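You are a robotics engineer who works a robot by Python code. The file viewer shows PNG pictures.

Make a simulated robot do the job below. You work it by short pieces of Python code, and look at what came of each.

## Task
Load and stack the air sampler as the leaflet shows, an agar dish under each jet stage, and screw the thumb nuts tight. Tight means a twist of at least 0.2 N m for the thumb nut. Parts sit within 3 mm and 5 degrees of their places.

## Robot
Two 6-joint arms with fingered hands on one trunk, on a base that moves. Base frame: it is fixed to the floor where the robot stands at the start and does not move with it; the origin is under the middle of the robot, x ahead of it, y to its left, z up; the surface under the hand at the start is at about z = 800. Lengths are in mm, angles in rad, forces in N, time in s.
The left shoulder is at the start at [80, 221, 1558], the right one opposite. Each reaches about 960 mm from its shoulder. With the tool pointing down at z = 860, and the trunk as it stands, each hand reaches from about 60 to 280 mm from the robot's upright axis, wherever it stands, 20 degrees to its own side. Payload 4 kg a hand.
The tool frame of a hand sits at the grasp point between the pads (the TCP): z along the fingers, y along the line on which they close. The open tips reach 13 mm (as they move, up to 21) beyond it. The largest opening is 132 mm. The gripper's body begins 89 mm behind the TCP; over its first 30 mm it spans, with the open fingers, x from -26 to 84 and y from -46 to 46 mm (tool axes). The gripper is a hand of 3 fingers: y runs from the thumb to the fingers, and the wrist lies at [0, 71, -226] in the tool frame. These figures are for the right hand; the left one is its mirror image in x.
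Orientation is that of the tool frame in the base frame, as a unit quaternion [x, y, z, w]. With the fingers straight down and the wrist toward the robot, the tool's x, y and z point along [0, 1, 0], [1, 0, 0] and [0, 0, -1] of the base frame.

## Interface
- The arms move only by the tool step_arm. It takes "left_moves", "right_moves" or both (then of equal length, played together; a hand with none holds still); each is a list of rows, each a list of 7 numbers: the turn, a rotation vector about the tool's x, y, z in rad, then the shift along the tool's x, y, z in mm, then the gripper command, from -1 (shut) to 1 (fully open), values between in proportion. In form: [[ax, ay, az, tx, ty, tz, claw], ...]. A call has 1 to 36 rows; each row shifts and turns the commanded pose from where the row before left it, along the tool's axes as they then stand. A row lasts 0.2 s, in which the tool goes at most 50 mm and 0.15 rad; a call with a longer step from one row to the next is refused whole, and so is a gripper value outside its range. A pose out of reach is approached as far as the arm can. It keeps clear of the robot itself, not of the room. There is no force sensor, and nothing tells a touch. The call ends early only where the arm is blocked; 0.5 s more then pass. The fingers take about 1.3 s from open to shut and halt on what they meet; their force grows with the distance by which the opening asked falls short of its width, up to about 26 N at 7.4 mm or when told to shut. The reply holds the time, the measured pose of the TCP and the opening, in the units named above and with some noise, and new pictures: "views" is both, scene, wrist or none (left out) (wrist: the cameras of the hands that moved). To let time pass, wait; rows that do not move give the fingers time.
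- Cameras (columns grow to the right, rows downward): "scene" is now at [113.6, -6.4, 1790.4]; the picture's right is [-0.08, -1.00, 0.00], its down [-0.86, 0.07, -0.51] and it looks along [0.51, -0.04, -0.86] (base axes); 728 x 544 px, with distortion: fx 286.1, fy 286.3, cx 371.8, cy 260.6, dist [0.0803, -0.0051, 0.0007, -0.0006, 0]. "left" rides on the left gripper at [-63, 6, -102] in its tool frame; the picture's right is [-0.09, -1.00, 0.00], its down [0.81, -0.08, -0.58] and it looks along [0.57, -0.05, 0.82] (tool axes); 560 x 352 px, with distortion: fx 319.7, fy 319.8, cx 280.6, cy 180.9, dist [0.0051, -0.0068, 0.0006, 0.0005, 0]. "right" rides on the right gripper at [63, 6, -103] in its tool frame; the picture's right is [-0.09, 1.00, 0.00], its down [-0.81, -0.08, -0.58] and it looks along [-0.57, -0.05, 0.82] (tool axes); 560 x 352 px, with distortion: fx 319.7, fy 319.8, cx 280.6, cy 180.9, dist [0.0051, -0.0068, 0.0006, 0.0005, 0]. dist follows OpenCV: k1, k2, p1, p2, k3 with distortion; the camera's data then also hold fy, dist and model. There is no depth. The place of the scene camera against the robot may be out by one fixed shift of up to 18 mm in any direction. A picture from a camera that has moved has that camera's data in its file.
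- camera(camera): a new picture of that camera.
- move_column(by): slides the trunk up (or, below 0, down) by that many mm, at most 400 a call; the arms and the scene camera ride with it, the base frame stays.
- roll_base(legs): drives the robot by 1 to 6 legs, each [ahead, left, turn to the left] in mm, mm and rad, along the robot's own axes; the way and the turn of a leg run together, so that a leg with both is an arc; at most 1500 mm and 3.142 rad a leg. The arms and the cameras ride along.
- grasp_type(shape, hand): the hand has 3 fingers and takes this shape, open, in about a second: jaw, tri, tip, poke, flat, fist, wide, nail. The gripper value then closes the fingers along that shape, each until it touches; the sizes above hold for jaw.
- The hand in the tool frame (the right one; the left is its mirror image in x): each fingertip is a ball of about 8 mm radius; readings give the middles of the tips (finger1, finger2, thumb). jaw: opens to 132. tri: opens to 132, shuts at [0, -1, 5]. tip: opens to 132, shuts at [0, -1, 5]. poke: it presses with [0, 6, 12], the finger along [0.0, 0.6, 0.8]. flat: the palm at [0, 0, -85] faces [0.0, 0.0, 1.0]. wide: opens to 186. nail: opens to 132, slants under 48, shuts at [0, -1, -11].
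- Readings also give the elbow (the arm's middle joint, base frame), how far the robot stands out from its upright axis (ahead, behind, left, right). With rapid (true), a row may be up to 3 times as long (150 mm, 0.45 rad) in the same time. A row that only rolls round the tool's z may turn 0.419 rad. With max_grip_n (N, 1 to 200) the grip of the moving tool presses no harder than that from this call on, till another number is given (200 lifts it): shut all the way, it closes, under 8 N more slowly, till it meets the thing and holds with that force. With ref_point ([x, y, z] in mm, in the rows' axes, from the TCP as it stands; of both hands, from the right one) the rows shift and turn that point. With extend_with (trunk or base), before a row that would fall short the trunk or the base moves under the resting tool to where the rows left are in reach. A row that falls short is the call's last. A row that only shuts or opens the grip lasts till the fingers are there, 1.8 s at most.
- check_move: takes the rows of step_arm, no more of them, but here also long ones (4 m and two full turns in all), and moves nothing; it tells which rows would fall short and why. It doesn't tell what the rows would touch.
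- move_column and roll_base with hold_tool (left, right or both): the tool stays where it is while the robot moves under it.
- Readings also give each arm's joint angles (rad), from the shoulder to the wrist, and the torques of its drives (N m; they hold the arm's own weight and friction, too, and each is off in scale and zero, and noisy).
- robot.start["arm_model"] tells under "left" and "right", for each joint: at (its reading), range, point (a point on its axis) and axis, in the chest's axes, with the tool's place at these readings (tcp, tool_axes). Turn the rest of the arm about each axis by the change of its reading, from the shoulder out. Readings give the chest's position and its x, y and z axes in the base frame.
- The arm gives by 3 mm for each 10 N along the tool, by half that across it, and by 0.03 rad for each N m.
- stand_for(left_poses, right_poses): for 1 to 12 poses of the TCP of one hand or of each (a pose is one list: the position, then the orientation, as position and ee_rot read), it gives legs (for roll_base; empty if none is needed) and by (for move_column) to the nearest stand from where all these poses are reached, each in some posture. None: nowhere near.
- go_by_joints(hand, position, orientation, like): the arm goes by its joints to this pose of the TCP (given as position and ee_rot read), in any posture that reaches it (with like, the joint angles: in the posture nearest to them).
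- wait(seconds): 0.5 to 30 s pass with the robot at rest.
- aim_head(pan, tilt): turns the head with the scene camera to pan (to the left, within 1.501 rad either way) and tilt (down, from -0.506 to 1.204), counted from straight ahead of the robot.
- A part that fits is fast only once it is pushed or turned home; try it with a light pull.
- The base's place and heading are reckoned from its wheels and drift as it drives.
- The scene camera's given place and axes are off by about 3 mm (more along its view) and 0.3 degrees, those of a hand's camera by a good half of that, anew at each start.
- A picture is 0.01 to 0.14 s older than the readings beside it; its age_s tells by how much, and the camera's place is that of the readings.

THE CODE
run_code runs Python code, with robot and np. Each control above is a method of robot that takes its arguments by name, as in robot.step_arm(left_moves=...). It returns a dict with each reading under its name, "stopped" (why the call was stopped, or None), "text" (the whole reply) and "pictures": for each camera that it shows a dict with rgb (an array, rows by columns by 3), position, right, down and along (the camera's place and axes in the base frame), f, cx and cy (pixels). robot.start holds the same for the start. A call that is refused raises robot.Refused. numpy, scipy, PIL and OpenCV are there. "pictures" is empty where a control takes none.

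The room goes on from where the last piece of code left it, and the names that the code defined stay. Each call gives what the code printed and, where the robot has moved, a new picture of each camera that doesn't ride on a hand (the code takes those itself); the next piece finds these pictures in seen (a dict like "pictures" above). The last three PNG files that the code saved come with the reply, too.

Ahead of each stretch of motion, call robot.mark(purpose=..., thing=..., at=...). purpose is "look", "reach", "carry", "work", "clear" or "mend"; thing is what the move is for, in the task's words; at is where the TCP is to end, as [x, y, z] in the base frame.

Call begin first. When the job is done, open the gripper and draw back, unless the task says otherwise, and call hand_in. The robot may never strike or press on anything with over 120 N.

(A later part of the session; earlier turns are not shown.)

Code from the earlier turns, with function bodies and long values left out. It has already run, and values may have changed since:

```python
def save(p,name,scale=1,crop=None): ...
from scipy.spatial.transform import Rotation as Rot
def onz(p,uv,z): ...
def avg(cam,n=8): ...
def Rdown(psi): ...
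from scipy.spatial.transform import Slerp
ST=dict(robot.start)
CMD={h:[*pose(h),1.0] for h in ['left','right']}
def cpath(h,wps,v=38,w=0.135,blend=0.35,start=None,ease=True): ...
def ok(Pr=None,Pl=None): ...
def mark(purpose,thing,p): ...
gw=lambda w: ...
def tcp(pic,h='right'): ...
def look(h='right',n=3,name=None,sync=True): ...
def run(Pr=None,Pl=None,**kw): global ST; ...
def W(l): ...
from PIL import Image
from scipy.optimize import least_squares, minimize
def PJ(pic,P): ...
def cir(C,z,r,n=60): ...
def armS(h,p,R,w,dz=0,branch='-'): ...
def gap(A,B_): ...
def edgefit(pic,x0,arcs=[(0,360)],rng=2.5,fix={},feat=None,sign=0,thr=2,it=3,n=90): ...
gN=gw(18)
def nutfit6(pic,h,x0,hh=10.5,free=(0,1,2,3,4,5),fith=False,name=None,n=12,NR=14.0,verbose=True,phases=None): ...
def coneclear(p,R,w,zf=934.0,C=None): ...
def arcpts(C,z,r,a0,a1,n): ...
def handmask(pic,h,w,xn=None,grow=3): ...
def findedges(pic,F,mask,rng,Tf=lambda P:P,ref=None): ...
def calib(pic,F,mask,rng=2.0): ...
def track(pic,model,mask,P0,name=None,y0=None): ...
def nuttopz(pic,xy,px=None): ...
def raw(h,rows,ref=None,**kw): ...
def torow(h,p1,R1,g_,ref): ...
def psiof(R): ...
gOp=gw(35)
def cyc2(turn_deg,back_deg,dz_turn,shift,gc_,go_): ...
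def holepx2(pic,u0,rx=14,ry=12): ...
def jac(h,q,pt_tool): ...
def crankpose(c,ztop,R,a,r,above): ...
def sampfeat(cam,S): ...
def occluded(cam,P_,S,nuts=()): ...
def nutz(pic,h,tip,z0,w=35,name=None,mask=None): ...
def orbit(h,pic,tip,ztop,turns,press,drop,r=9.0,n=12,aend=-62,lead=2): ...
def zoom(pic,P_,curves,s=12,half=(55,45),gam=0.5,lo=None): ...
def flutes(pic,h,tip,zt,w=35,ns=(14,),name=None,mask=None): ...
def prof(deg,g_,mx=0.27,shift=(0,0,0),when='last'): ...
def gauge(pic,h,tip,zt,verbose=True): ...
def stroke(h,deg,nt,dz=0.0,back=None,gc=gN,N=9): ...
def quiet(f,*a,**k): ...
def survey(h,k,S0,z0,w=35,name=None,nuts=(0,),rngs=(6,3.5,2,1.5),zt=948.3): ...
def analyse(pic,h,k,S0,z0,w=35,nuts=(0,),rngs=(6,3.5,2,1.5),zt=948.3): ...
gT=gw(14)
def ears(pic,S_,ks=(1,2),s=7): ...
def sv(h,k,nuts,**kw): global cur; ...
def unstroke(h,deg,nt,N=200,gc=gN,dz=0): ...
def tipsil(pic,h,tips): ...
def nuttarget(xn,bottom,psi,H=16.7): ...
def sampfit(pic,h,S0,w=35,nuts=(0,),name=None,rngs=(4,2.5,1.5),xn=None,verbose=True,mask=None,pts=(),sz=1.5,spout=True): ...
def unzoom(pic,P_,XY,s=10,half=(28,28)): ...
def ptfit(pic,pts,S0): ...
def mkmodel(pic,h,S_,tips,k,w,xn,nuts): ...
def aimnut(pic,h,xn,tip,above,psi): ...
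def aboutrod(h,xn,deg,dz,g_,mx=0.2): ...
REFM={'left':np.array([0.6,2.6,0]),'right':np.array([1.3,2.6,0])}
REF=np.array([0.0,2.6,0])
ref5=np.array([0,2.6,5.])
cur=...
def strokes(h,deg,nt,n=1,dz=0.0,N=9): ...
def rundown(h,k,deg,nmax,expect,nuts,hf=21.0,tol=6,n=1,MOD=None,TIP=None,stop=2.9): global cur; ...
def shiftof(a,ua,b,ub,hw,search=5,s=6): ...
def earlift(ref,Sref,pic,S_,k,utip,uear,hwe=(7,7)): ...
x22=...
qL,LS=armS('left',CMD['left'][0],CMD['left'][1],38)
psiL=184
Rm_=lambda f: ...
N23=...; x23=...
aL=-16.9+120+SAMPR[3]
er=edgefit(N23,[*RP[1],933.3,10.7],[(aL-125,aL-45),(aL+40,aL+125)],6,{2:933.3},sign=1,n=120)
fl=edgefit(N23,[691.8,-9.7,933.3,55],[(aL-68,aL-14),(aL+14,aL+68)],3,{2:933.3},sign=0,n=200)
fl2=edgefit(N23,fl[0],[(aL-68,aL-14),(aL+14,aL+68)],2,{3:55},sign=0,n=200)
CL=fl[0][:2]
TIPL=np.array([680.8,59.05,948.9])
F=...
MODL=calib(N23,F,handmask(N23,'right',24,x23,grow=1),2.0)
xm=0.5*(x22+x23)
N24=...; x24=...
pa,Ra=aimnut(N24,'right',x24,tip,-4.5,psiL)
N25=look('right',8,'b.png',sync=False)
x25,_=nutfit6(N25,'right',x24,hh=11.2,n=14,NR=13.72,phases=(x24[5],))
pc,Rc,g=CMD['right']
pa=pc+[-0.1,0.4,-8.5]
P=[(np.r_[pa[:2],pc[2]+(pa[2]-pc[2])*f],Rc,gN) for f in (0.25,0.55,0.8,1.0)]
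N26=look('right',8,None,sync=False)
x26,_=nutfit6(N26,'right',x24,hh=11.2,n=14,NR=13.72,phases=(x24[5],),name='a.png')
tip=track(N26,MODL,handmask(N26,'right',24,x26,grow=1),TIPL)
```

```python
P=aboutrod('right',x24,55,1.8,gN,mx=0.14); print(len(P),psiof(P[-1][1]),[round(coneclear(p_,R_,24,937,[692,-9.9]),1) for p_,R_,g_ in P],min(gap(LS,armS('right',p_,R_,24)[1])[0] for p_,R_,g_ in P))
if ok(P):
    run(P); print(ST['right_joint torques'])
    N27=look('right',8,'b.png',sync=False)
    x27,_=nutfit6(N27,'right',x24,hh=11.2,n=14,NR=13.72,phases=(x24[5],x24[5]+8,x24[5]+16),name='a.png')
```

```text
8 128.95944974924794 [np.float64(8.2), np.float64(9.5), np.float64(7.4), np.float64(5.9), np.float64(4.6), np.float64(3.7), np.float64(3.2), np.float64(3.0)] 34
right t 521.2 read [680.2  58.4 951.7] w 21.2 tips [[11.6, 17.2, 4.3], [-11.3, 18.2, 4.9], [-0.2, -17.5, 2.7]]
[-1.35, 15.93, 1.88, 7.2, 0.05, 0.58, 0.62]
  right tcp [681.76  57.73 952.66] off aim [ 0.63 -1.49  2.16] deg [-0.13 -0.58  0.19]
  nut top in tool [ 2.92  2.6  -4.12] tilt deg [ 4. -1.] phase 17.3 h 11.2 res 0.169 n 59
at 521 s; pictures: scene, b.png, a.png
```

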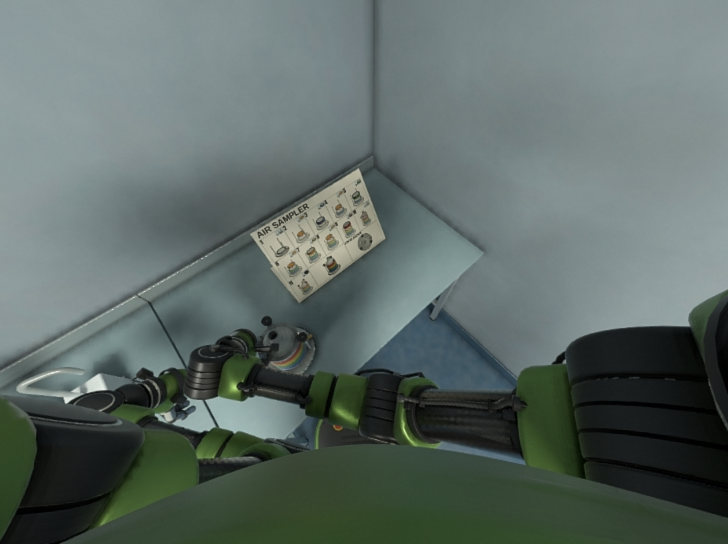

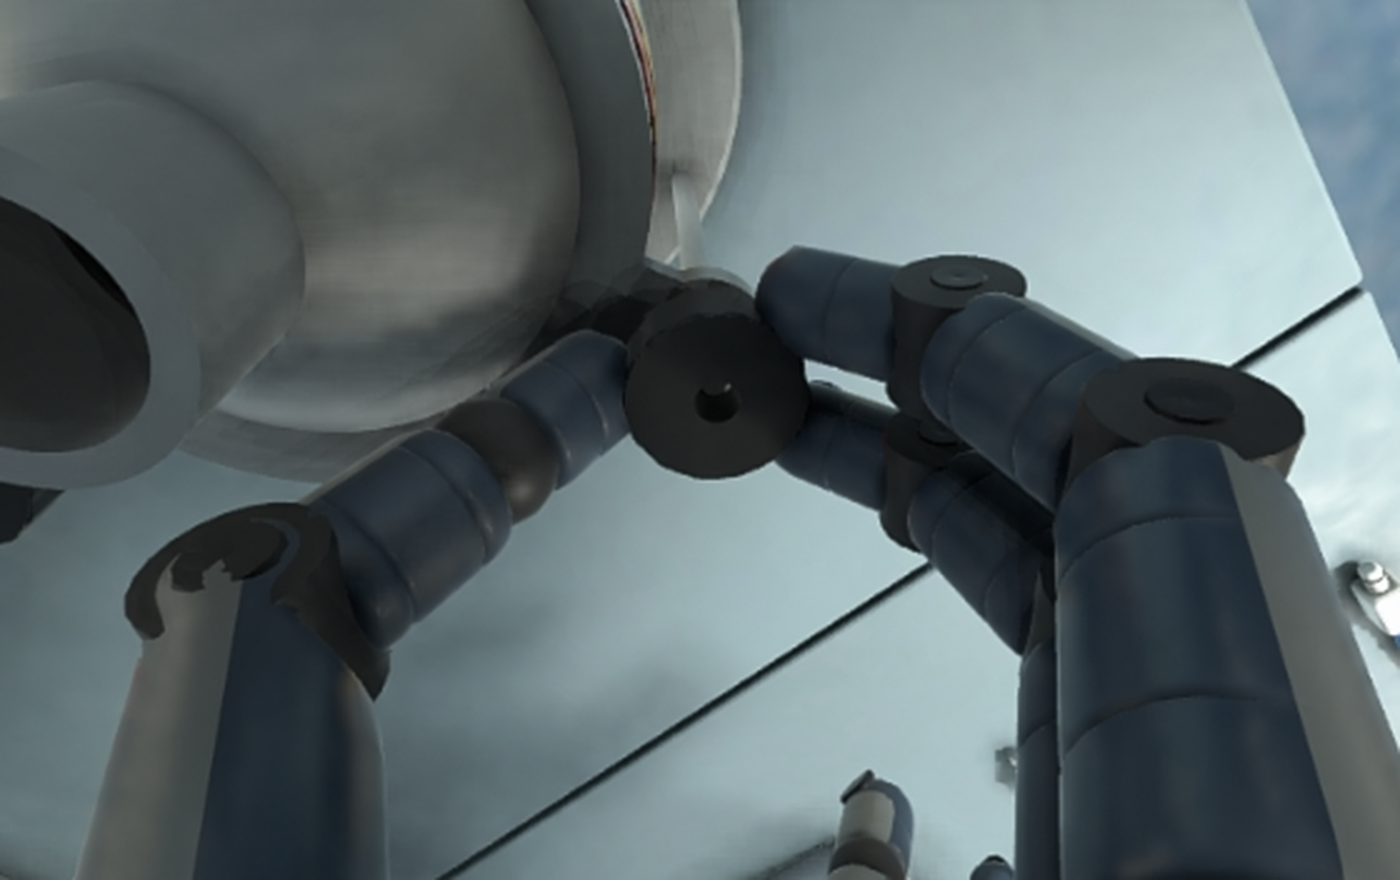

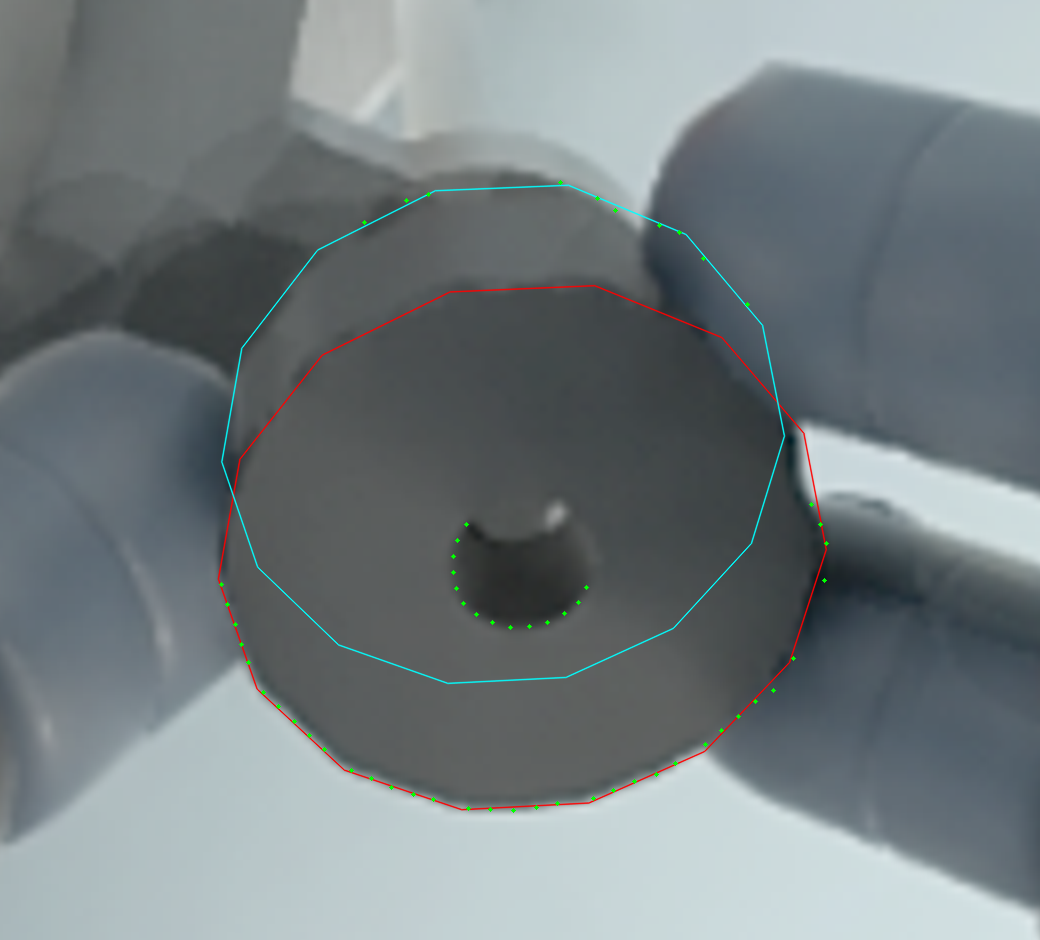

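```python
pc,Rc,g=CMD['right']; R1=Rdown(185); p1=np.r_[680.0,59.0,956.2]-R1@REFM['right']
c0=pc+Rc@ref5; c1=p1+R1@ref5; sl=Slerp([0,1],Rot.from_matrix([Rc,R1])); P=[(pc,Rc,gw(29))]
for f in (0.07,0.2,0.345,0.49,0.635,0.78,0.92,1.0):
    R_=sl(f).as_matrix(); c=c0+(c1-c0)*[f,f,min(1,f/0.08)]; P.append((c-R_@ref5,R_,gw(33) if f<0.1 else gOp))
print([round(coneclear(p_,R_,35,937,[692,-9.9]),1) for p_,R_,g_ in P])
def svL(name=None):
    global cur
    pic=look('right',8,name,sync=False); p,R=tcp(pic,'right'); z_=cur['z']; T=np.r_[cur['T'][:2],948.3]
    of=edgefit(pic,[T[0],T[1],z_,3.25],[(0,360)],7,{2:z_,3:3.25},sign=1,n=40,it=2,thr=1)[0]; T[:2]=of[:2]
    cam=np.array(pic['position']); d=T[:2]-cam[:2]; a=np.degrees(np.arctan2(d[1],d[0]))
    hf=edgefit(pic,[T[0],T[1],z_,3.25],[(a-105,a+105)],2.5,{2:z_,3:3.25},sign=1,n=60,thr=1)[0]; u=PJ(pic,[hf[:3]])
    g=gauge(pic,'right',np.r_[hf[:2],948.3],z_,False)
    tip=track(pic,MODL,handmask(pic,'right',35,np.r_[R.T@(hf[:3]-p),0,0,0],grow=1),TIPL,y0=np.r_[hf[:2]-TIPL[:2],0]); g2=nuttopz(pic,tip,u[0])[0]-tip[2]+1.3
    z_=cur.get('zpred',948.3+g); T[:2]=onz(pic,u,z_)[0][:2]; ph=flutes(pic,'right',T,z_,35)[0][2]; nt=R.T@(np.r_[T[:2],z_]-p)
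    cur=dict(pic=pic,T=T,z=z_,nt=nt,ph=ph,g=g,g2=g2); print('  psi',round(psiof(R),1),'nut',np.round(T[:2],1),'in tool',np.round(nt,2),'tcp z',round(p[2],1),'gauge',round(g,2),round(g2,2),'phase',ph); return cur
if ok(P):
    run(P); print(ST['right_joint torques'])
    cur=dict(T=np.array([680.3,58.6,948.3]),z=954.5,zpred=954.5); svL('b.png')
    Image.fromarray(zoom(cur['pic'],cur['T'],[(cir(cur['T'],cur['z'],13.35),(255,0,0))],s=9,half=(52,50),lo=(0.05,0.75))).save('a.png')
```

```text
[np.float64(0.8), np.float64(5.7), np.float64(6.5), np.float64(7.0), np.float64(8.2), np.float64(10.2), np.float64(12.7), np.float64(11.4), np.float64(10.0)]
right t 524.2 read [680.4  59.4 955.6] w 34.5 tips [[11.9, 25.1, 4.6], [-11.9, 25.0, 6.3], [0.2, -27.3, 4.9]]
[-0.61, 15.1, 1.77, 9.89, -0.05, 0.73, 0.08]
  right tcp [681.77  60.95 955.64] off aim [-0.7   0.43 -0.56] deg [-0.24 -0.11 -0.17]
  track [-1.04  0.77  0.06  0.22 -0.52 -0.01] n 74 res px 0.21 -> [679.76  59.82 948.96]
  flutes (n, amp, phase) [(14, 0.102, 23.0)] pts 220
  psi -175.2 nut [680.2  60.1] in tool [0.71 1.69 1.14] tcp z 955.6 gauge 2.68 7.29 phase 23.0
at 524 s; pictures: scene, b.png, a.png
```

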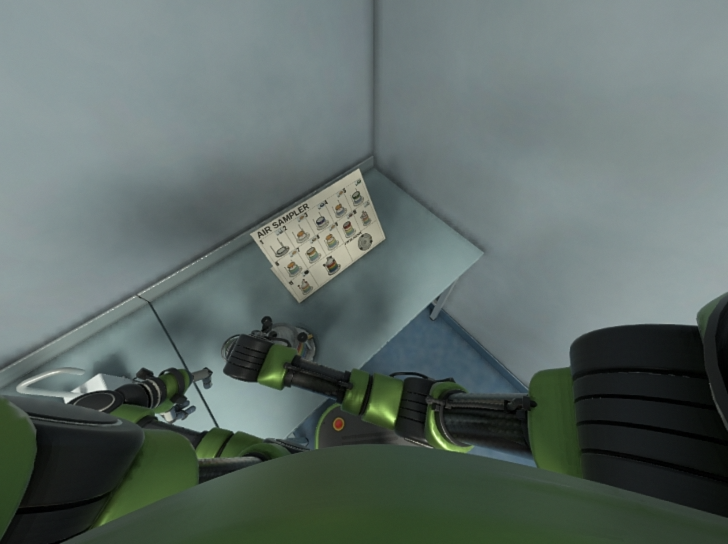

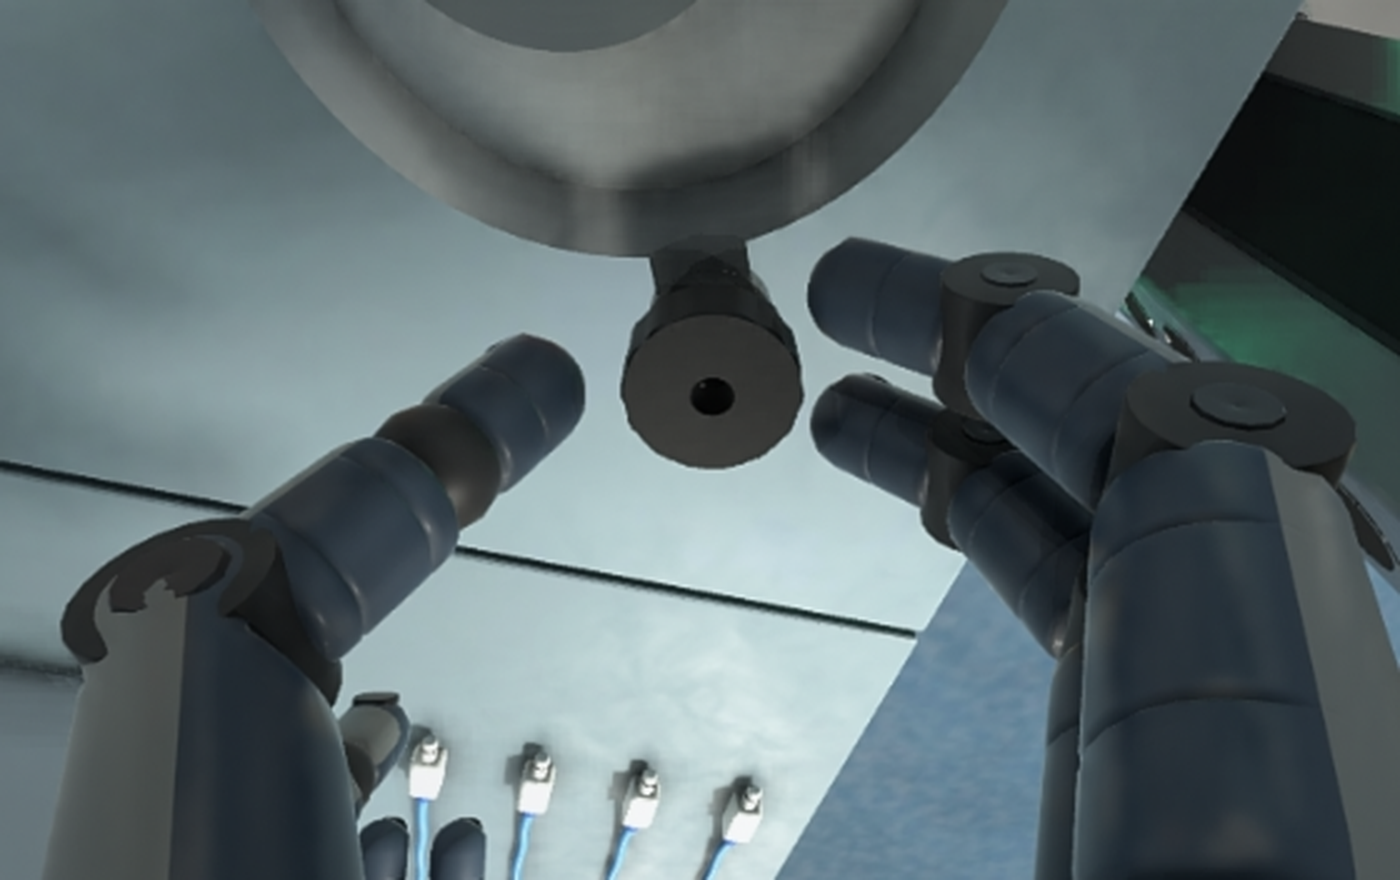

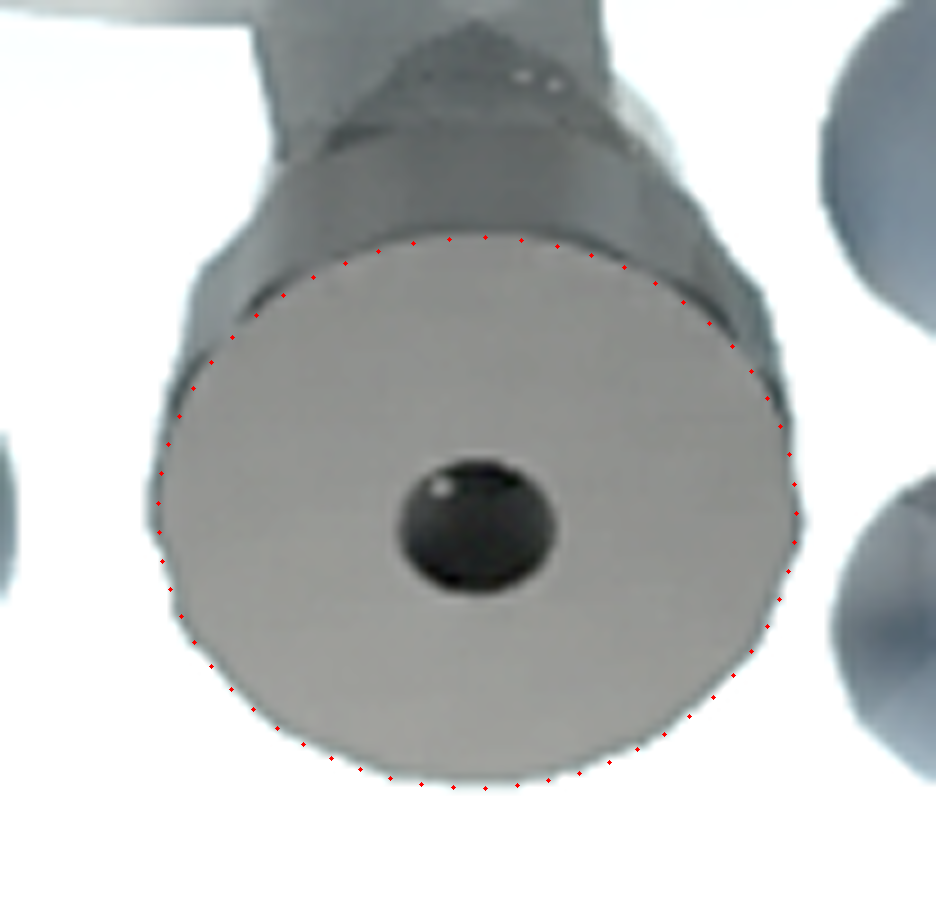

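```python
HL=[cur]; TURN=53.0
def rundownL(deg,ncalls,n,eff=0.94,hz=955.6):
    global cur,TURN
    for i in range(ncalls):
        p,R=tcp(cur['pic'],'right'); old=cur; m=n if np.abs((cur['nt']-REFM['right'])[:2]).max()<=2.0 else min(n,2)
        strokes('right',deg,cur['nt'],m,float(np.clip((p[2]-hz)*0.4,-0.8,0.8)))
        cur=dict(cur); cur['zpred']=cur['z']=954.7-(TURN+deg*eff*m)/360*1.02; o=svL(); HL.append(o)
        P_=360/14; d=(old['ph']-o['ph']-deg*eff*m+P_/2)%P_-P_/2; TURN+=deg*eff*m+d; mv=np.hypot(*(o['T']-old['T'])[:2])
        print('== strokes',m,'turn',round(deg*eff*m+d,1),'total',round(TURN),'gauge',round(o['g'],2),round(o['g2'],2),'nut',np.round(o['T'][:2],1),np.round(o['nt'],1),'tq',ST['right_joint torques'][3:])
        if abs(d)>5+m or mv>3.5 or np.abs(o['nt']-REFM['right'])[:2].max()>3.5: break
P=[(CMD['right'][0],CMD['right'][1],gOp)]
print(robot.check_move(right_moves=prof(56,gN)+prof(-57,gOp),ref_point=[0,2.6,0])['text'][:300])
e=(cur['nt']-REFM['right'])[:2]*0.5
raw('right',[[0,0,0,0,0,0,gN]]+prof(56,gN)+[[0,0,0,0,0,0,gOp]]+prof(-57,gOp,mx=0.3,shift=(e[0],e[1],0)),REF,max_grip_n=9)
old=cur; cur=dict(cur); o=svL(); HL.append(o); d=(old['ph']-o['ph']-52.6+12.86)%25.714-12.86; TURN+=52.6+d; print(d,TURN)
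quiet(rundownL,57,2,2)
```

```text
every row is in reach
right fingertips at the last pose, as now bent (base frame): [[658.0, 46.0, 951.0], [655.0, 70.0, 950.0], [708.0, 63.0, 952.0]]
right t 528.6 stopped None pos [682.2, 61.6, 955.4] w 36.2 [[12.0, 26.0, 4.6], [-12.2, 25.9, 5.4], [0.6, -26.5, 4.0]] tq [-0.62, 14.44, 1.81, 10.69, -0.05, 0.75, 0.1]
  right tcp [684.35  60.99 955.02] off aim [ 1.42  0.14 -1.18] deg [-0.17 -0.51 -0.05]
  track [-0.39 -0.82  0.31  0.36 -0.33 -0.  ] n 69 res px 0.25 -> [680.41  58.23 949.21]
  flutes (n, amp, phase) [(14, 0.101, 20.1)] pts 198
  psi -174.0 nut [680.8  59.8] in tool [0.8  3.68 2.69] tcp z 955.0 gauge 4.0 7.03 phase 20.1
1.7279999999999944 107.328
== strokes 2 turn 103.7 total 211 gauge 5.13 6.87 nut [679.8  58.6] [1.3 1.8 2.2] tq [10.55, -0.05, 0.74, 0.12]
right t 546.3 stopped None pos [682.2, 60.7, 956.5] w 35.1 [[12.0, 26.0, 4.6], [-12.4, 24.7, 4.6], [0.6, -26.5, 4.0]] tq [-0.64, 14.33, 1.7, 10.72, -0.09, 0.78, 0.11]
  right tcp [683.89  61.24 955.31] off aim [ 1.08  0.12 -0.85] deg [-0.08 -0.41  0.11]
  track [-0.16 -0.38  0.26  0.41 -0.14 -0.  ] n 66 res px 0.26 -> [680.64  58.67 949.16]
  flutes (n, amp, phase) [(14, 0.087, 15.3)] pts 226
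  psi -173.9 nut [681.  59.] in tool [1.95 3.09 1.49] tcp z 955.3 gauge 6.15 6.43 phase 15.3
== strokes 2 turn 106.9 total 318 gauge 6.15 6.43 nut [681.  59.] [1.9 3.1 1.5] tq [10.72, -0.09, 0.78, 0.11]
at 546 s; pictures: scene
```

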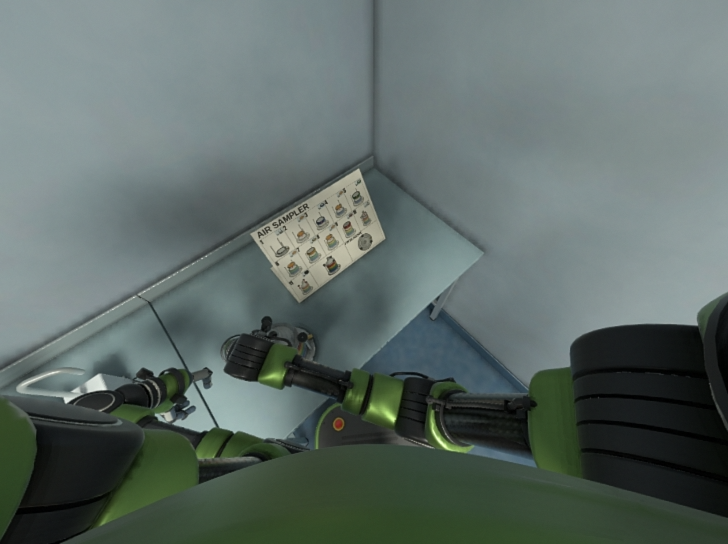

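```python
def upto(T_):
    while TURN<T_:
        t0=TURN; n0=len(HL); rundownL(57,1,int(min(3,max(1,round((T_-TURN)/53.5)))),eff=0.935)
        o,pv=HL[-1],HL[-2]
        if np.hypot(*(o['T']-HL[0]['T'])[:2])>4 or np.abs(o['nt']-REFM['right'])[:2].max()>3.5 or abs((TURN-t0)/53.3-round((TURN-t0)/53.3))>0.16: break
quiet(upto,1240)
Image.fromarray(np.hstack([zoom(o['pic'],o['T'],[],s=6,half=(46,48),lo=(0.05,0.75)) for o in (HL[0],HL[len(HL)//2],HL[-1])])).save('a.png')
```

```text
== strokes 3 turn 158.1 total 476 gauge 5.63 6.19 nut [681.1  58.8] [2.1 2.6 3.1] tq [10.72, -0.08, 0.73, 0.08]
== strokes 3 turn 160.2 total 636 gauge 4.92 5.63 nut [680.   58.8] [-0.1  2.1  3.7] tq [10.42, -0.07, 0.77, 0.1]
== strokes 3 turn 158.9 total 795 gauge 4.62 5.14 nut [680.1  60.3] [1.2 2.4 2.8] tq [10.5, -0.05, 0.76, 0.12]
== strokes 3 turn 155.7 total 951 gauge 3.79 4.77 nut [681.   59.9] [2.1 2.9 2.9] tq [9.92, -0.06, 0.77, 0.15]
== strokes 3 turn 155.1 total 1106 gauge 3.76 4.22 nut [680.6  58.6] [1.4 4.2 3.8] tq [10.54, -0.08, 0.77, 0.12]
right t 624.6 stopped None pos [680.4, 61.4, 956.6] w 35.2 [[12.1, 24.5, 4.5], [-12.2, 24.6, 5.1], [0.0, -26.3, 3.7]] tq [-0.83, 14.36, 1.66, 10.74, -0.05, 0.73, 0.11]
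  right tcp [681.12  60.3  955.07] off aim [-0.85 -0.46 -0.94] deg [ 0.07 -0.26  0.11]
  track [-1.56 -0.91  0.11  0.83 -0.71 -0.01] n 71 res px 0.29 -> [679.24  58.14 949.01]
  flutes (n, amp, phase) [(14, 0.092, 22.1)] pts 213
  psi -173.9 nut [680.1  58.4] in tool [1.74 1.22 3.95] tcp z 955.1 gauge 3.54 3.9 phase 22.1
== strokes 3 turn 156.7 total 1262 gauge 3.54 3.9 nut [680.1  58.4] [1.7 1.2 4. ] tq [10.74, -0.05, 0.73, 0.11]
at 625 s; pictures: scene, a.png
```

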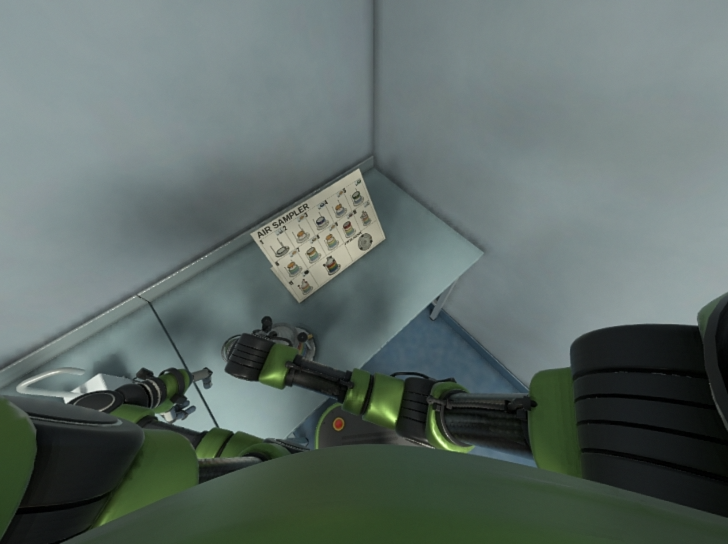

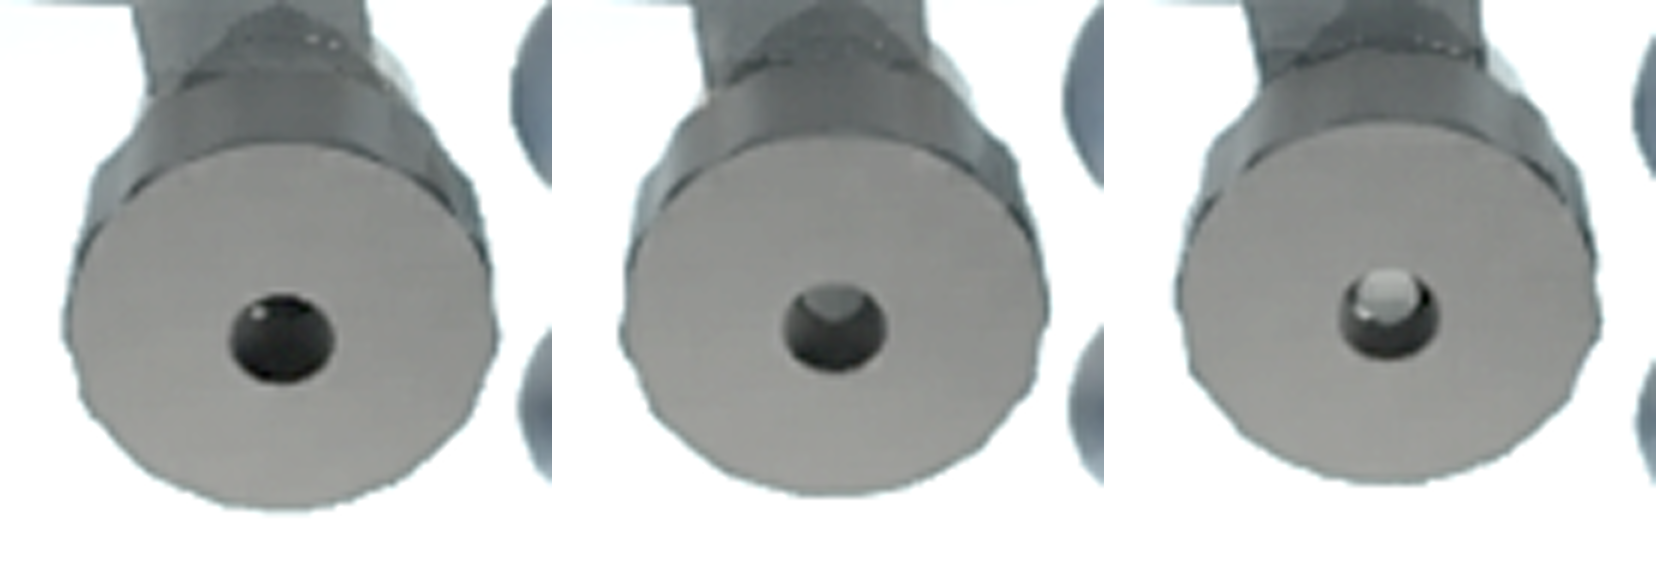

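```python
def lightL(deg,nmax):
    for i in range(nmax):
        t0=TURN; rundownL(deg,1,1,eff=0.92,hz=955.0)
        if abs(TURN-t0-deg*0.92)>5: break
quiet(lightL,44,7)
Image.fromarray(np.hstack([zoom(o['pic'],o['T'],[],s=6,half=(46,48),lo=(0.05,0.75)) for o in HL[-3:]])).save('a.png')
```

```text
== strokes 1 turn 41.4 total 1304 gauge 3.44 3.88 nut [681.5  59.2] [-0.5  2.2  4.9] tq [10.73, -0.06, 0.79, 0.15]
== strokes 1 turn 37.0 total 1341 gauge 3.37 3.46 nut [680.8  58.1] [2.  2.8 2.7] tq [10.51, -0.05, 0.75, 0.12]
== strokes 1 turn 42.7 total 1384 gauge 3.43 3.42 nut [679.4  57.7] [2.8 3.4 4.5] tq [10.63, -0.03, 0.81, 0.1]
== strokes 1 turn 38.3 total 1422 gauge 3.21 3.43 nut [680.8  59.2] [0.8 1.9 5.7] tq [10.68, -0.08, 0.77, 0.08]
== strokes 1 turn 36.0 total 1458 gauge 3.07 3.45 nut [680.5  60.3] [-0.2  2.4  5.2] tq [10.57, -0.07, 0.72, 0.11]
right t 649.8 stopped None pos [683.3, 60.6, 954.9] w 35.6 [[12.6, 25.0, 5.3], [-12.2, 24.4, 4.6], [0.1, -25.3, 4.1]] tq [-0.49, 14.44, 1.79, 10.59, -0.08, 0.78, 0.14]
  right tcp [683.86  62.38 955.19] off aim [ 1.08  1.07 -0.01] deg [-0.28 -0.41 -0.04]
  track [-0.55  0.62  0.72  0.34 -0.33 -0.  ] n 68 res px 0.27 -> [680.25  59.67 949.62]
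  flutes (n, amp, phase) [(14, 0.104, 23.6)] pts 215
  psi -174.0 nut [680.6  60.4] in tool [1.62 3.5  4.72] tcp z 955.2 gauge 2.92 3.37 phase 23.6
== strokes 1 turn 34.4 total 1492 gauge 2.92 3.37 nut [680.6  60.4] [1.6 3.5 4.7] tq [10.59, -0.08, 0.78, 0.14]
at 650 s; pictures: scene, a.png
```

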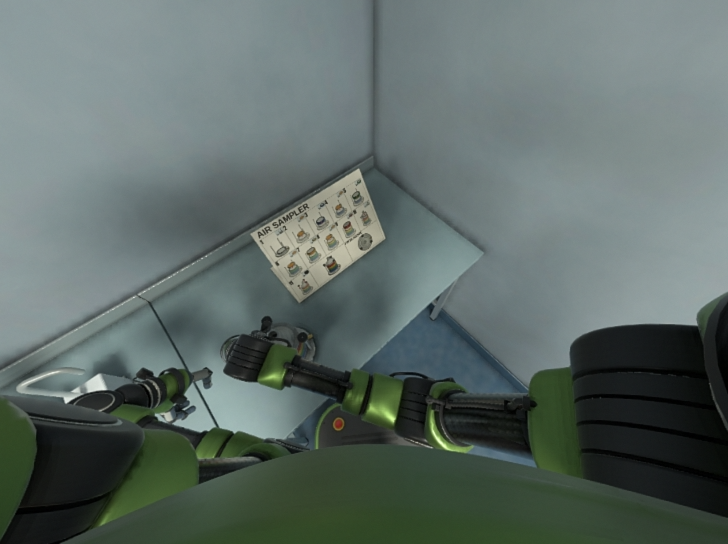

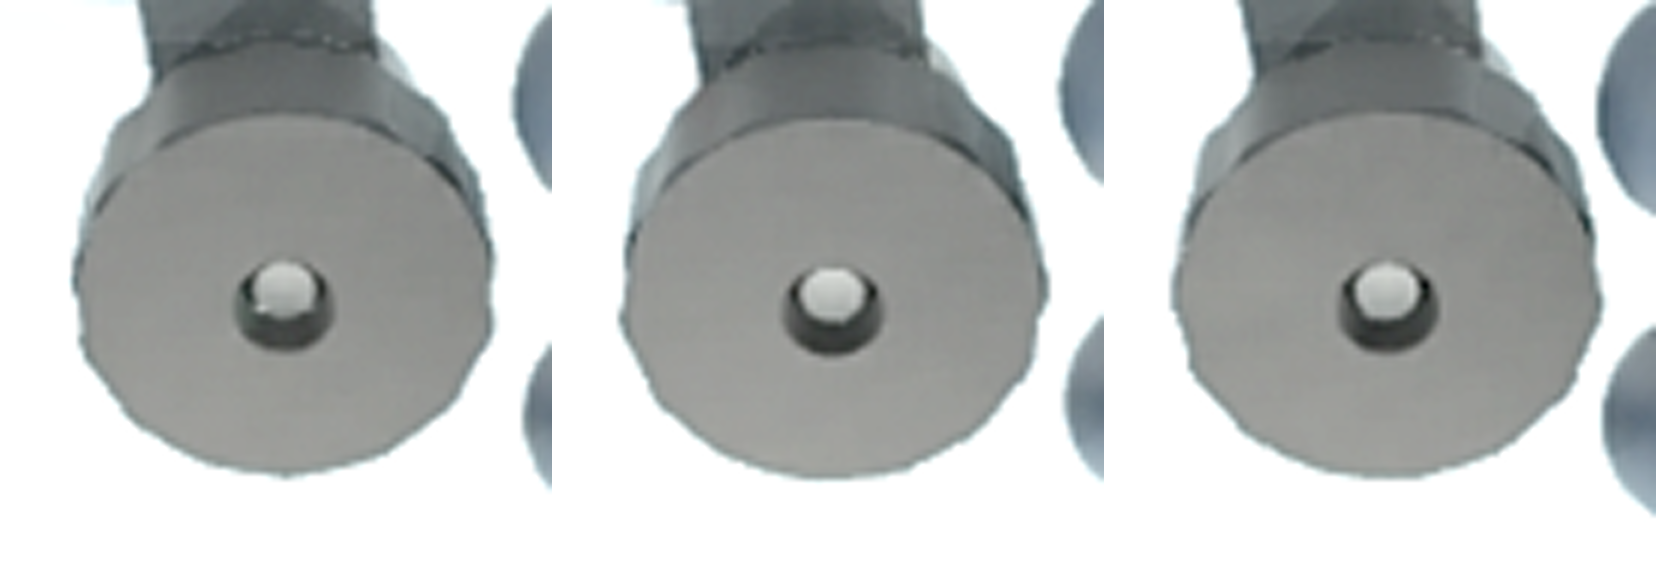

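```python
KL=avg('left',8); sc=avg('scene',10); u=PJ(sc,[[689,-8,900]])[0]; save(sc,'b.png',10,(int(u[0])-60,int(u[1])-45,int(u[0])+50,int(u[1])+45))
a=np.array(Image.fromarray(KL['rgb']).resize((1400,880),Image.BICUBIC))/255.; Image.fromarray((255*a**0.7).astype(np.uint8)).save('a.png')
for o in HL[-9:]:
    pic=o['pic']; fl_=edgefit(pic,[*(o['T'][:2]+[11.4,-68.3]),933.3,55.2],[(aL-60,aL-14),(aL+14,aL+60)],4,{2:933.3,3:55.2},sign=0,n=200)[0]
    print(round(o['g'],2),round(o['g2'],2),o['ph'],np.round(fl_[:2],1),round(np.hypot(*(o['T'][:2]-fl_[:2])),2),round(o['z'],2))
```

```text
3.79 4.77 25.3 [692.1  -9.1] 69.9 951.99
3.76 4.22 24.5 [691.7 -10.4] 69.89 951.55
3.54 3.9 22.1 [691.1 -10.5] 69.84 951.11
3.44 3.88 6.4 [692.5 -10. ] 70.05 951.01
3.37 3.46 20.8 [691.9 -10.8] 69.86 950.89
3.43 3.42 3.8 [690.5 -11.3] 69.85 950.79
3.21 3.43 16.9 [692.1  -9.9] 70.03 950.67
3.07 3.45 6.6 [691.6  -9. ] 70.16 950.56
2.92 3.37 23.6 [691.8  -8.8] 70.1 950.45
at 650 s; pictures: b.png, a.png
```

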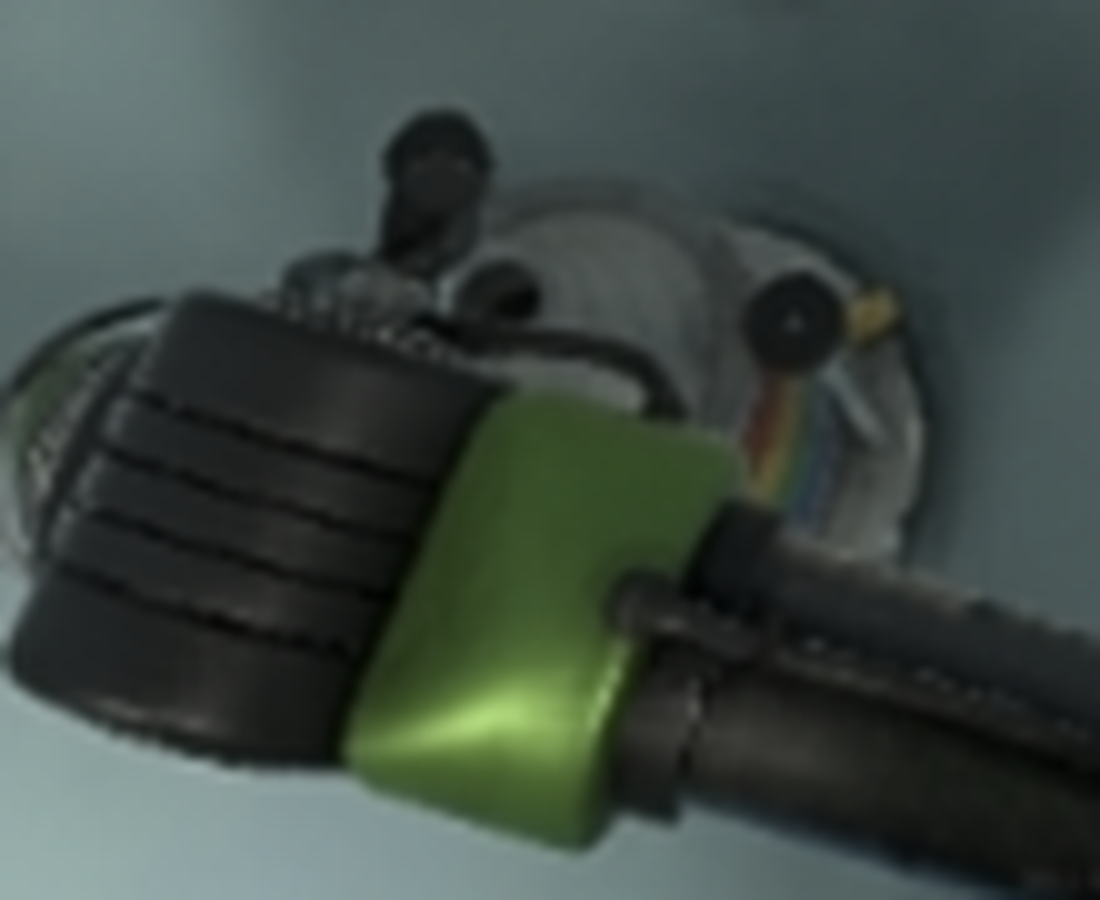

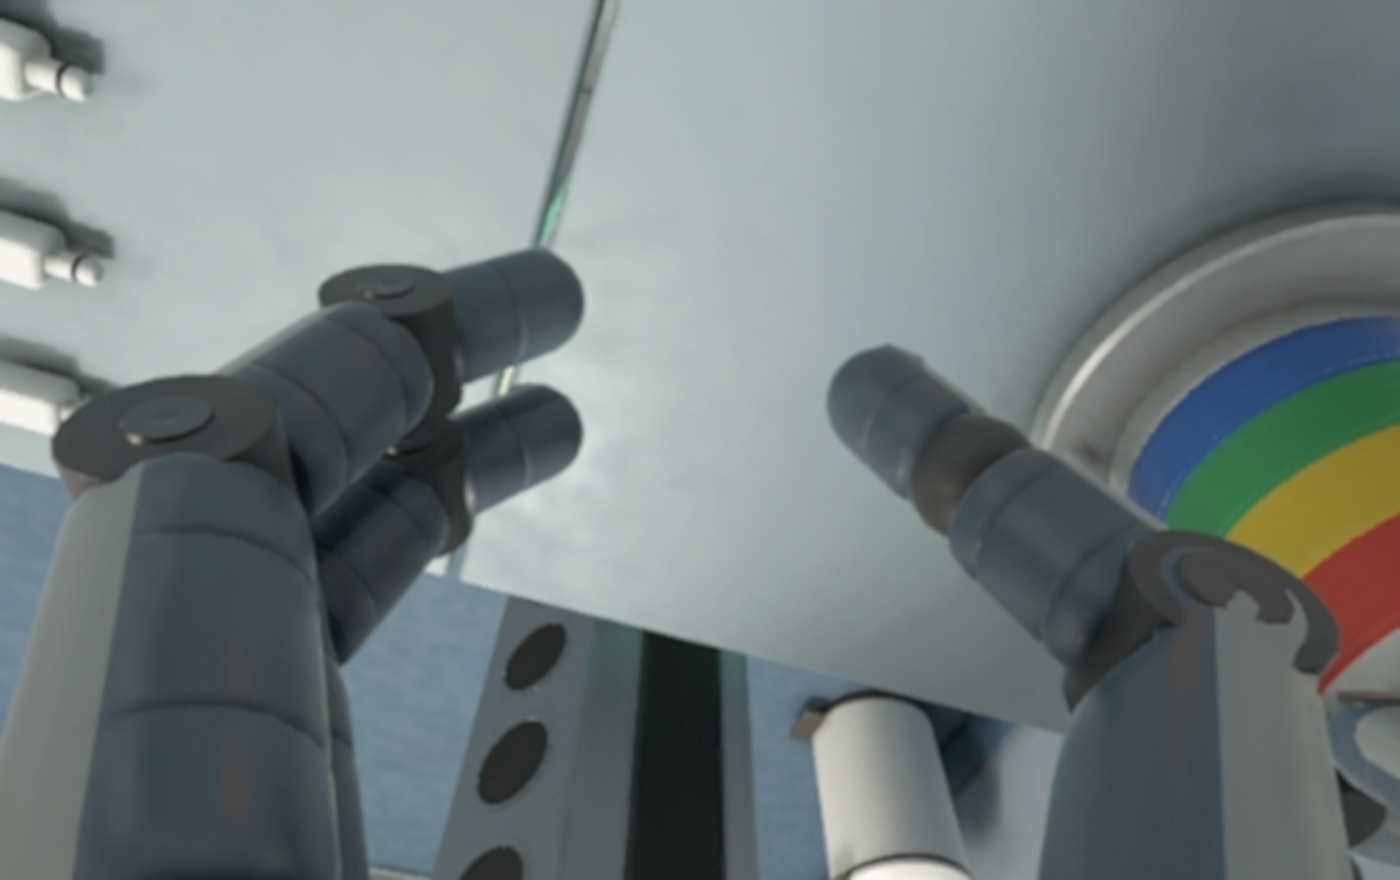

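```python
def tightlook(h,T0,zt,aout,w=22,name=None,zf=933.3):
    pic=look(h,8,name,sync=False); p,R=tcp(pic,h); T=np.r_[(p+R@REFM[h])[:2] if T0 is None else T0[:2],zt-2.5]
    of=edgefit(pic,[T[0],T[1],zt,3.25],[(0,360)],6,{2:zt,3:3.25},sign=1,n=40,it=2,thr=1)[0]
    cam=np.array(pic['position']); d=of[:2]-cam[:2]; a=np.degrees(np.arctan2(d[1],d[0]))
    hf=edgefit(pic,[of[0],of[1],zt,3.25],[(a-105,a+105)],2.5,{2:zt,3:3.25},sign=1,n=60,thr=1)[0]; T[:2]=hf[:2]
    g=gauge(pic,h,T,zt,False); mask=handmask(pic,h,w,np.r_[R.T@(hf[:3]-p),0,0,0],grow=4)
    C=T[:2]-69.7*np.array([np.cos(np.radians(aout)),np.sin(np.radians(aout))]); y=np.zeros(2)
    F=[f for s_ in (-1,1) for f in arcpts(C,zf,55.2,aout+s_*14,aout+s_*100,50)]; F=[f for f in F if not occluded(cam,f[0]+1.5*f[2],[C[0],C[1],0,aout-103.1])]
    for rng in (8,3,1.5):
        E=findedges(pic,F,mask,rng,lambda P_:P_+np.r_[y,0]); Pp=np.array([F[e[0]][0] for e in E]); Uo=np.array([e[1] for e in E]); Nn=np.array([e[2] for e in E])
        r=least_squares(lambda y:np.r_[((PJ(pic,Pp+np.r_[y,0])-Uo)*Nn).sum(1)/0.4,(np.hypot(*(T[:2]-C-y))-69.8)/0.3],y,loss='soft_l1'); y=r.x
    yaw=np.degrees(np.arctan2(*(T[:2]-C-y)[::-1])); ph=flutes(pic,h,T,zt,w)[0]
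    lag=np.degrees(Rot.from_matrix(R@CMD[h][1].T).as_rotvec())[2]
    print('== psi',round(psiof(R)%360,1),'lag',round(lag,2),'nut',np.round(T[:2],1),np.round(R.T@(hf[:3]-p),1),'rod angle',round(yaw,2),'(%d)'%len(E),'phase',ph[2],'amp',ph[1],'gauge',round(g,2),'tq',ST[h+'_joint torques'])
    return dict(pic=pic,T=T,yaw=yaw,ph=ph[2],nt=R.T@(hf[:3]-p),lag=lag)
TL=[tightlook('right',cur['T'],950.5,99.5,w=35)]
e=(TL[-1]['nt']-REFM['right'])*0.8
raw('right',[[0,0,0,e[0],e[1],2.6,gw(31)],[0,0,0,0,0,0,gT]]+prof(20,gT,mx=0.1),REF,max_grip_n=200)
TL.append(tightlook('right',TL[-1]['T'],950.5,TL[-1]['yaw'],name='a.png'))
```

```text
right tcp [683.86  62.38 955.19] off aim [ 1.08  1.07 -0.01] deg [-0.28 -0.41 -0.04]
  flutes (n, amp, phase) [(14, 0.106, 23.7)] pts 216
== psi 186.0 lag -0.04 nut [680.6  60.4] [1.6 3.5 4.7] rod angle 99.24 (62) phase 23.7 amp 0.106 gauge 2.92 tq [-0.49, 14.44, 1.79, 10.59, -0.08, 0.78, 0.14]
right t 652.4 stopped None pos [679.8, 60.5, 952.3] w 21.0 [[12.1, 15.8, 3.5], [-12.5, 16.9, 5.9], [-0.1, -17.4, 3.1]] tq [-1.37, 15.41, 1.72, 11.22, -0.43, 0.66, 0.3]
  right tcp [682.14  60.34 950.82] off aim [ 0.1   0.28 -1.78] deg [-0.15 -0.19  0.06]
  flutes (n, amp, phase) [(14, 0.089, 5.3)] pts 132
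== psi 166.1 lag 0.06 nut [680.3  59.4] [1.4 1.5 0.3] rod angle 99.12 (57) phase 5.3 amp 0.089 gauge 2.76 tq [-1.37, 15.41, 1.72, 11.22, -0.43, 0.66, 0.3]
at 652 s; pictures: scene, a.png
```

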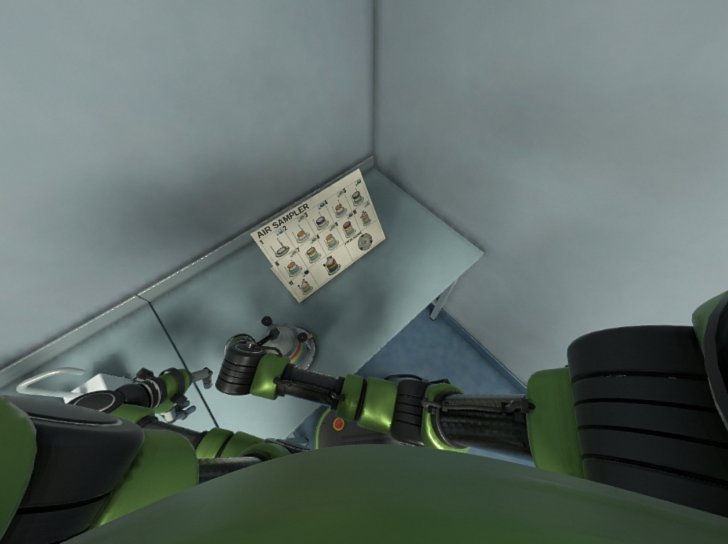

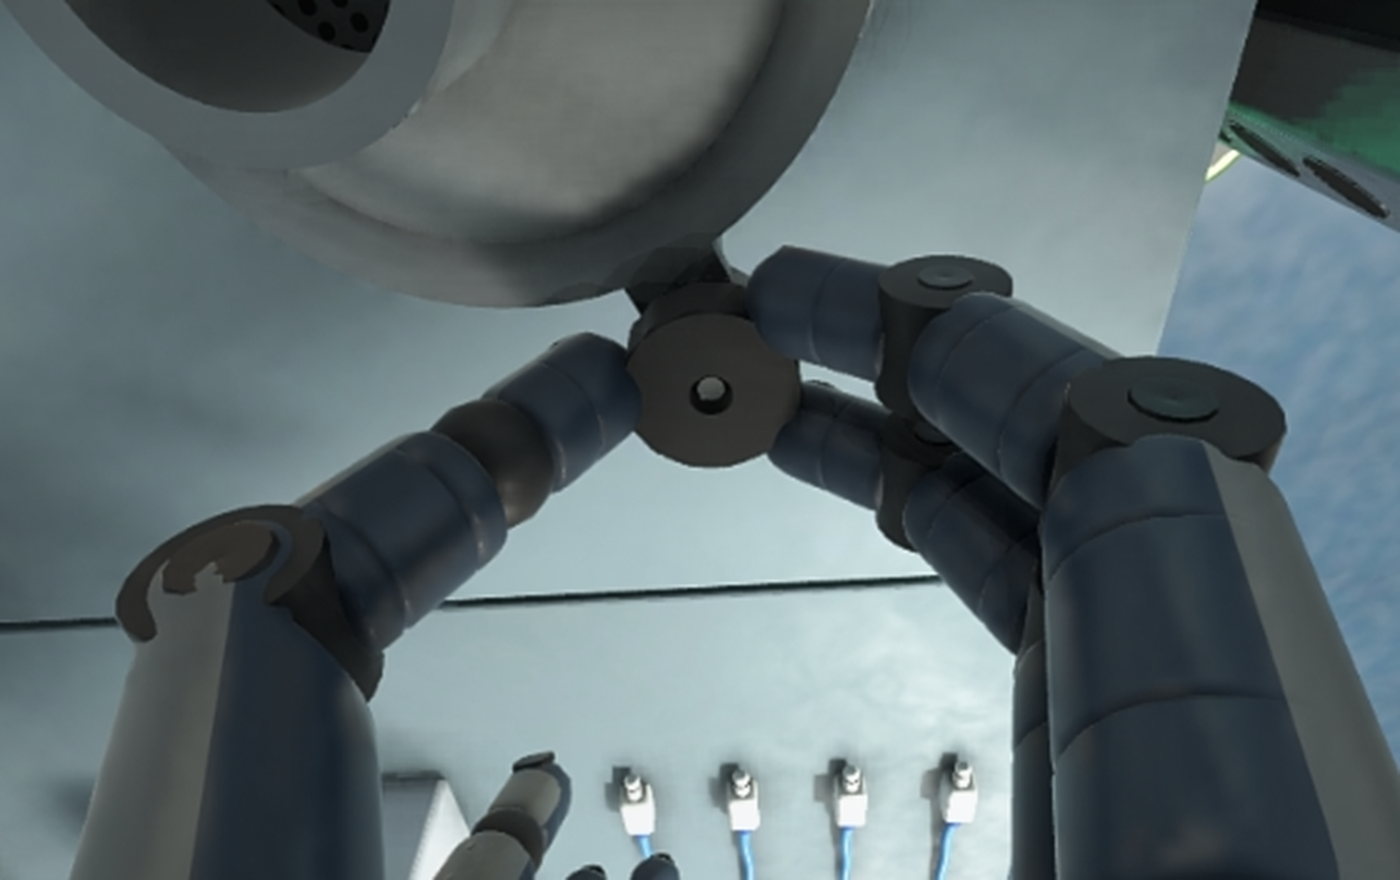

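```python
def firmstep(h,L_,deg,zt,regrip=0,dz=0.0,**kw):
    rows=[]
    if regrip:
        e=(L_[-1]['nt']-REFM[h]+[0,0.6,0])*0.4
        rows=[[0,0,0,0,0,0,gw(33)]]+prof(-regrip,gw(33),mx=0.27,shift=(e[0],e[1],dz))+[[0,0,0,0,0,0,gT]]
    raw(h,rows+prof(deg,gT,mx=0.15),REF,max_grip_n=200)
    L_.append(tightlook(h,L_[-1]['T'],zt,L_[-1]['yaw'],**kw)); a,b=L_[-2],L_[-1]
    sw=a['yaw']-b['yaw']; tn=((a['ph']-b['ph'])-sw+3)%(360/14)-3
    print('== nut turned',round(tn,1),'of',deg,'sampler swung',round(sw,2)); return tn,sw
def firmrun(h,L_,plan,zt):
    for deg,rg in plan:
        tn,sw=firmstep(h,L_,deg,zt,rg)
        if tn<0.5*deg or abs(sw)>1.5: break
quiet(firmrun,'right',TL,[(20,0),(20,40),(20,0),(20,40),(20,0)],950.3)
save(TL[-1]['pic'],'a.png',2)
```

```text
== psi 146.2 lag 0.19 nut [679.9  58.2] [1.  1.5 1.3] rod angle 99.04 (53) phase 10.6 amp 0.093 gauge 2.51 tq [-1.01, 18.3, 1.82, 12.2, -0.7, 0.73, 0.32]
== nut turned 20.3 of 20 sampler swung 0.08
== psi 166.1 lag 0.05 nut [679.5  59. ] [1.1 2.2 1.6] rod angle 98.9 (59) phase 19.1 amp 0.092 gauge 2.53 tq [-1.37, 16.43, 1.82, 10.56, -0.11, 0.77, 0.44]
== nut turned 17.1 of 20 sampler swung 0.13
== psi 146.3 lag 0.34 nut [679.5  59.3] [1.2 2.2 1.8] rod angle 98.76 (53) phase 0.9 amp 0.079 gauge 2.38 tq [-0.98, 18.24, 1.6, 11.55, -0.8, 0.52, 0.29]
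== nut turned 18.1 of 20 sampler swung 0.15
== psi 166.2 lag 0.16 nut [679.2  60.5] [1.3 2.1 2.7] rod angle 98.72 (58) phase 11.3 amp 0.064 gauge 2.45 tq [-1.21, 16.67, 1.85, 10.89, -0.11, 0.79, 0.51]
== nut turned 15.3 of 20 sampler swung 0.03
right t 666.2 stopped None pos [680.6, 60.2, 953.0] w 20.3 [[11.0, 17.0, 3.7], [-12.5, 16.9, 5.9], [-0.1, -16.9, 3.2]] tq [-1.57, 18.42, 1.83, 11.79, -0.59, 0.57, 0.49]
  right tcp [681.79  60.06 952.81] off aim [0.01 0.67 0.21] deg [-0.13 -0.03  0.31]
  flutes (n, amp, phase) [(14, 0.06, 19.3)] pts 122
== psi 146.3 lag 0.31 nut [679.2  59.6] [1.8 2.  2.5] rod angle 98.51 (54) phase 19.3 amp 0.06 gauge 2.4 tq [-1.57, 18.42, 1.83, 11.79, -0.59, 0.57, 0.49]
== nut turned 17.5 of 20 sampler swung 0.21
at 666 s; pictures: scene, a.png
```

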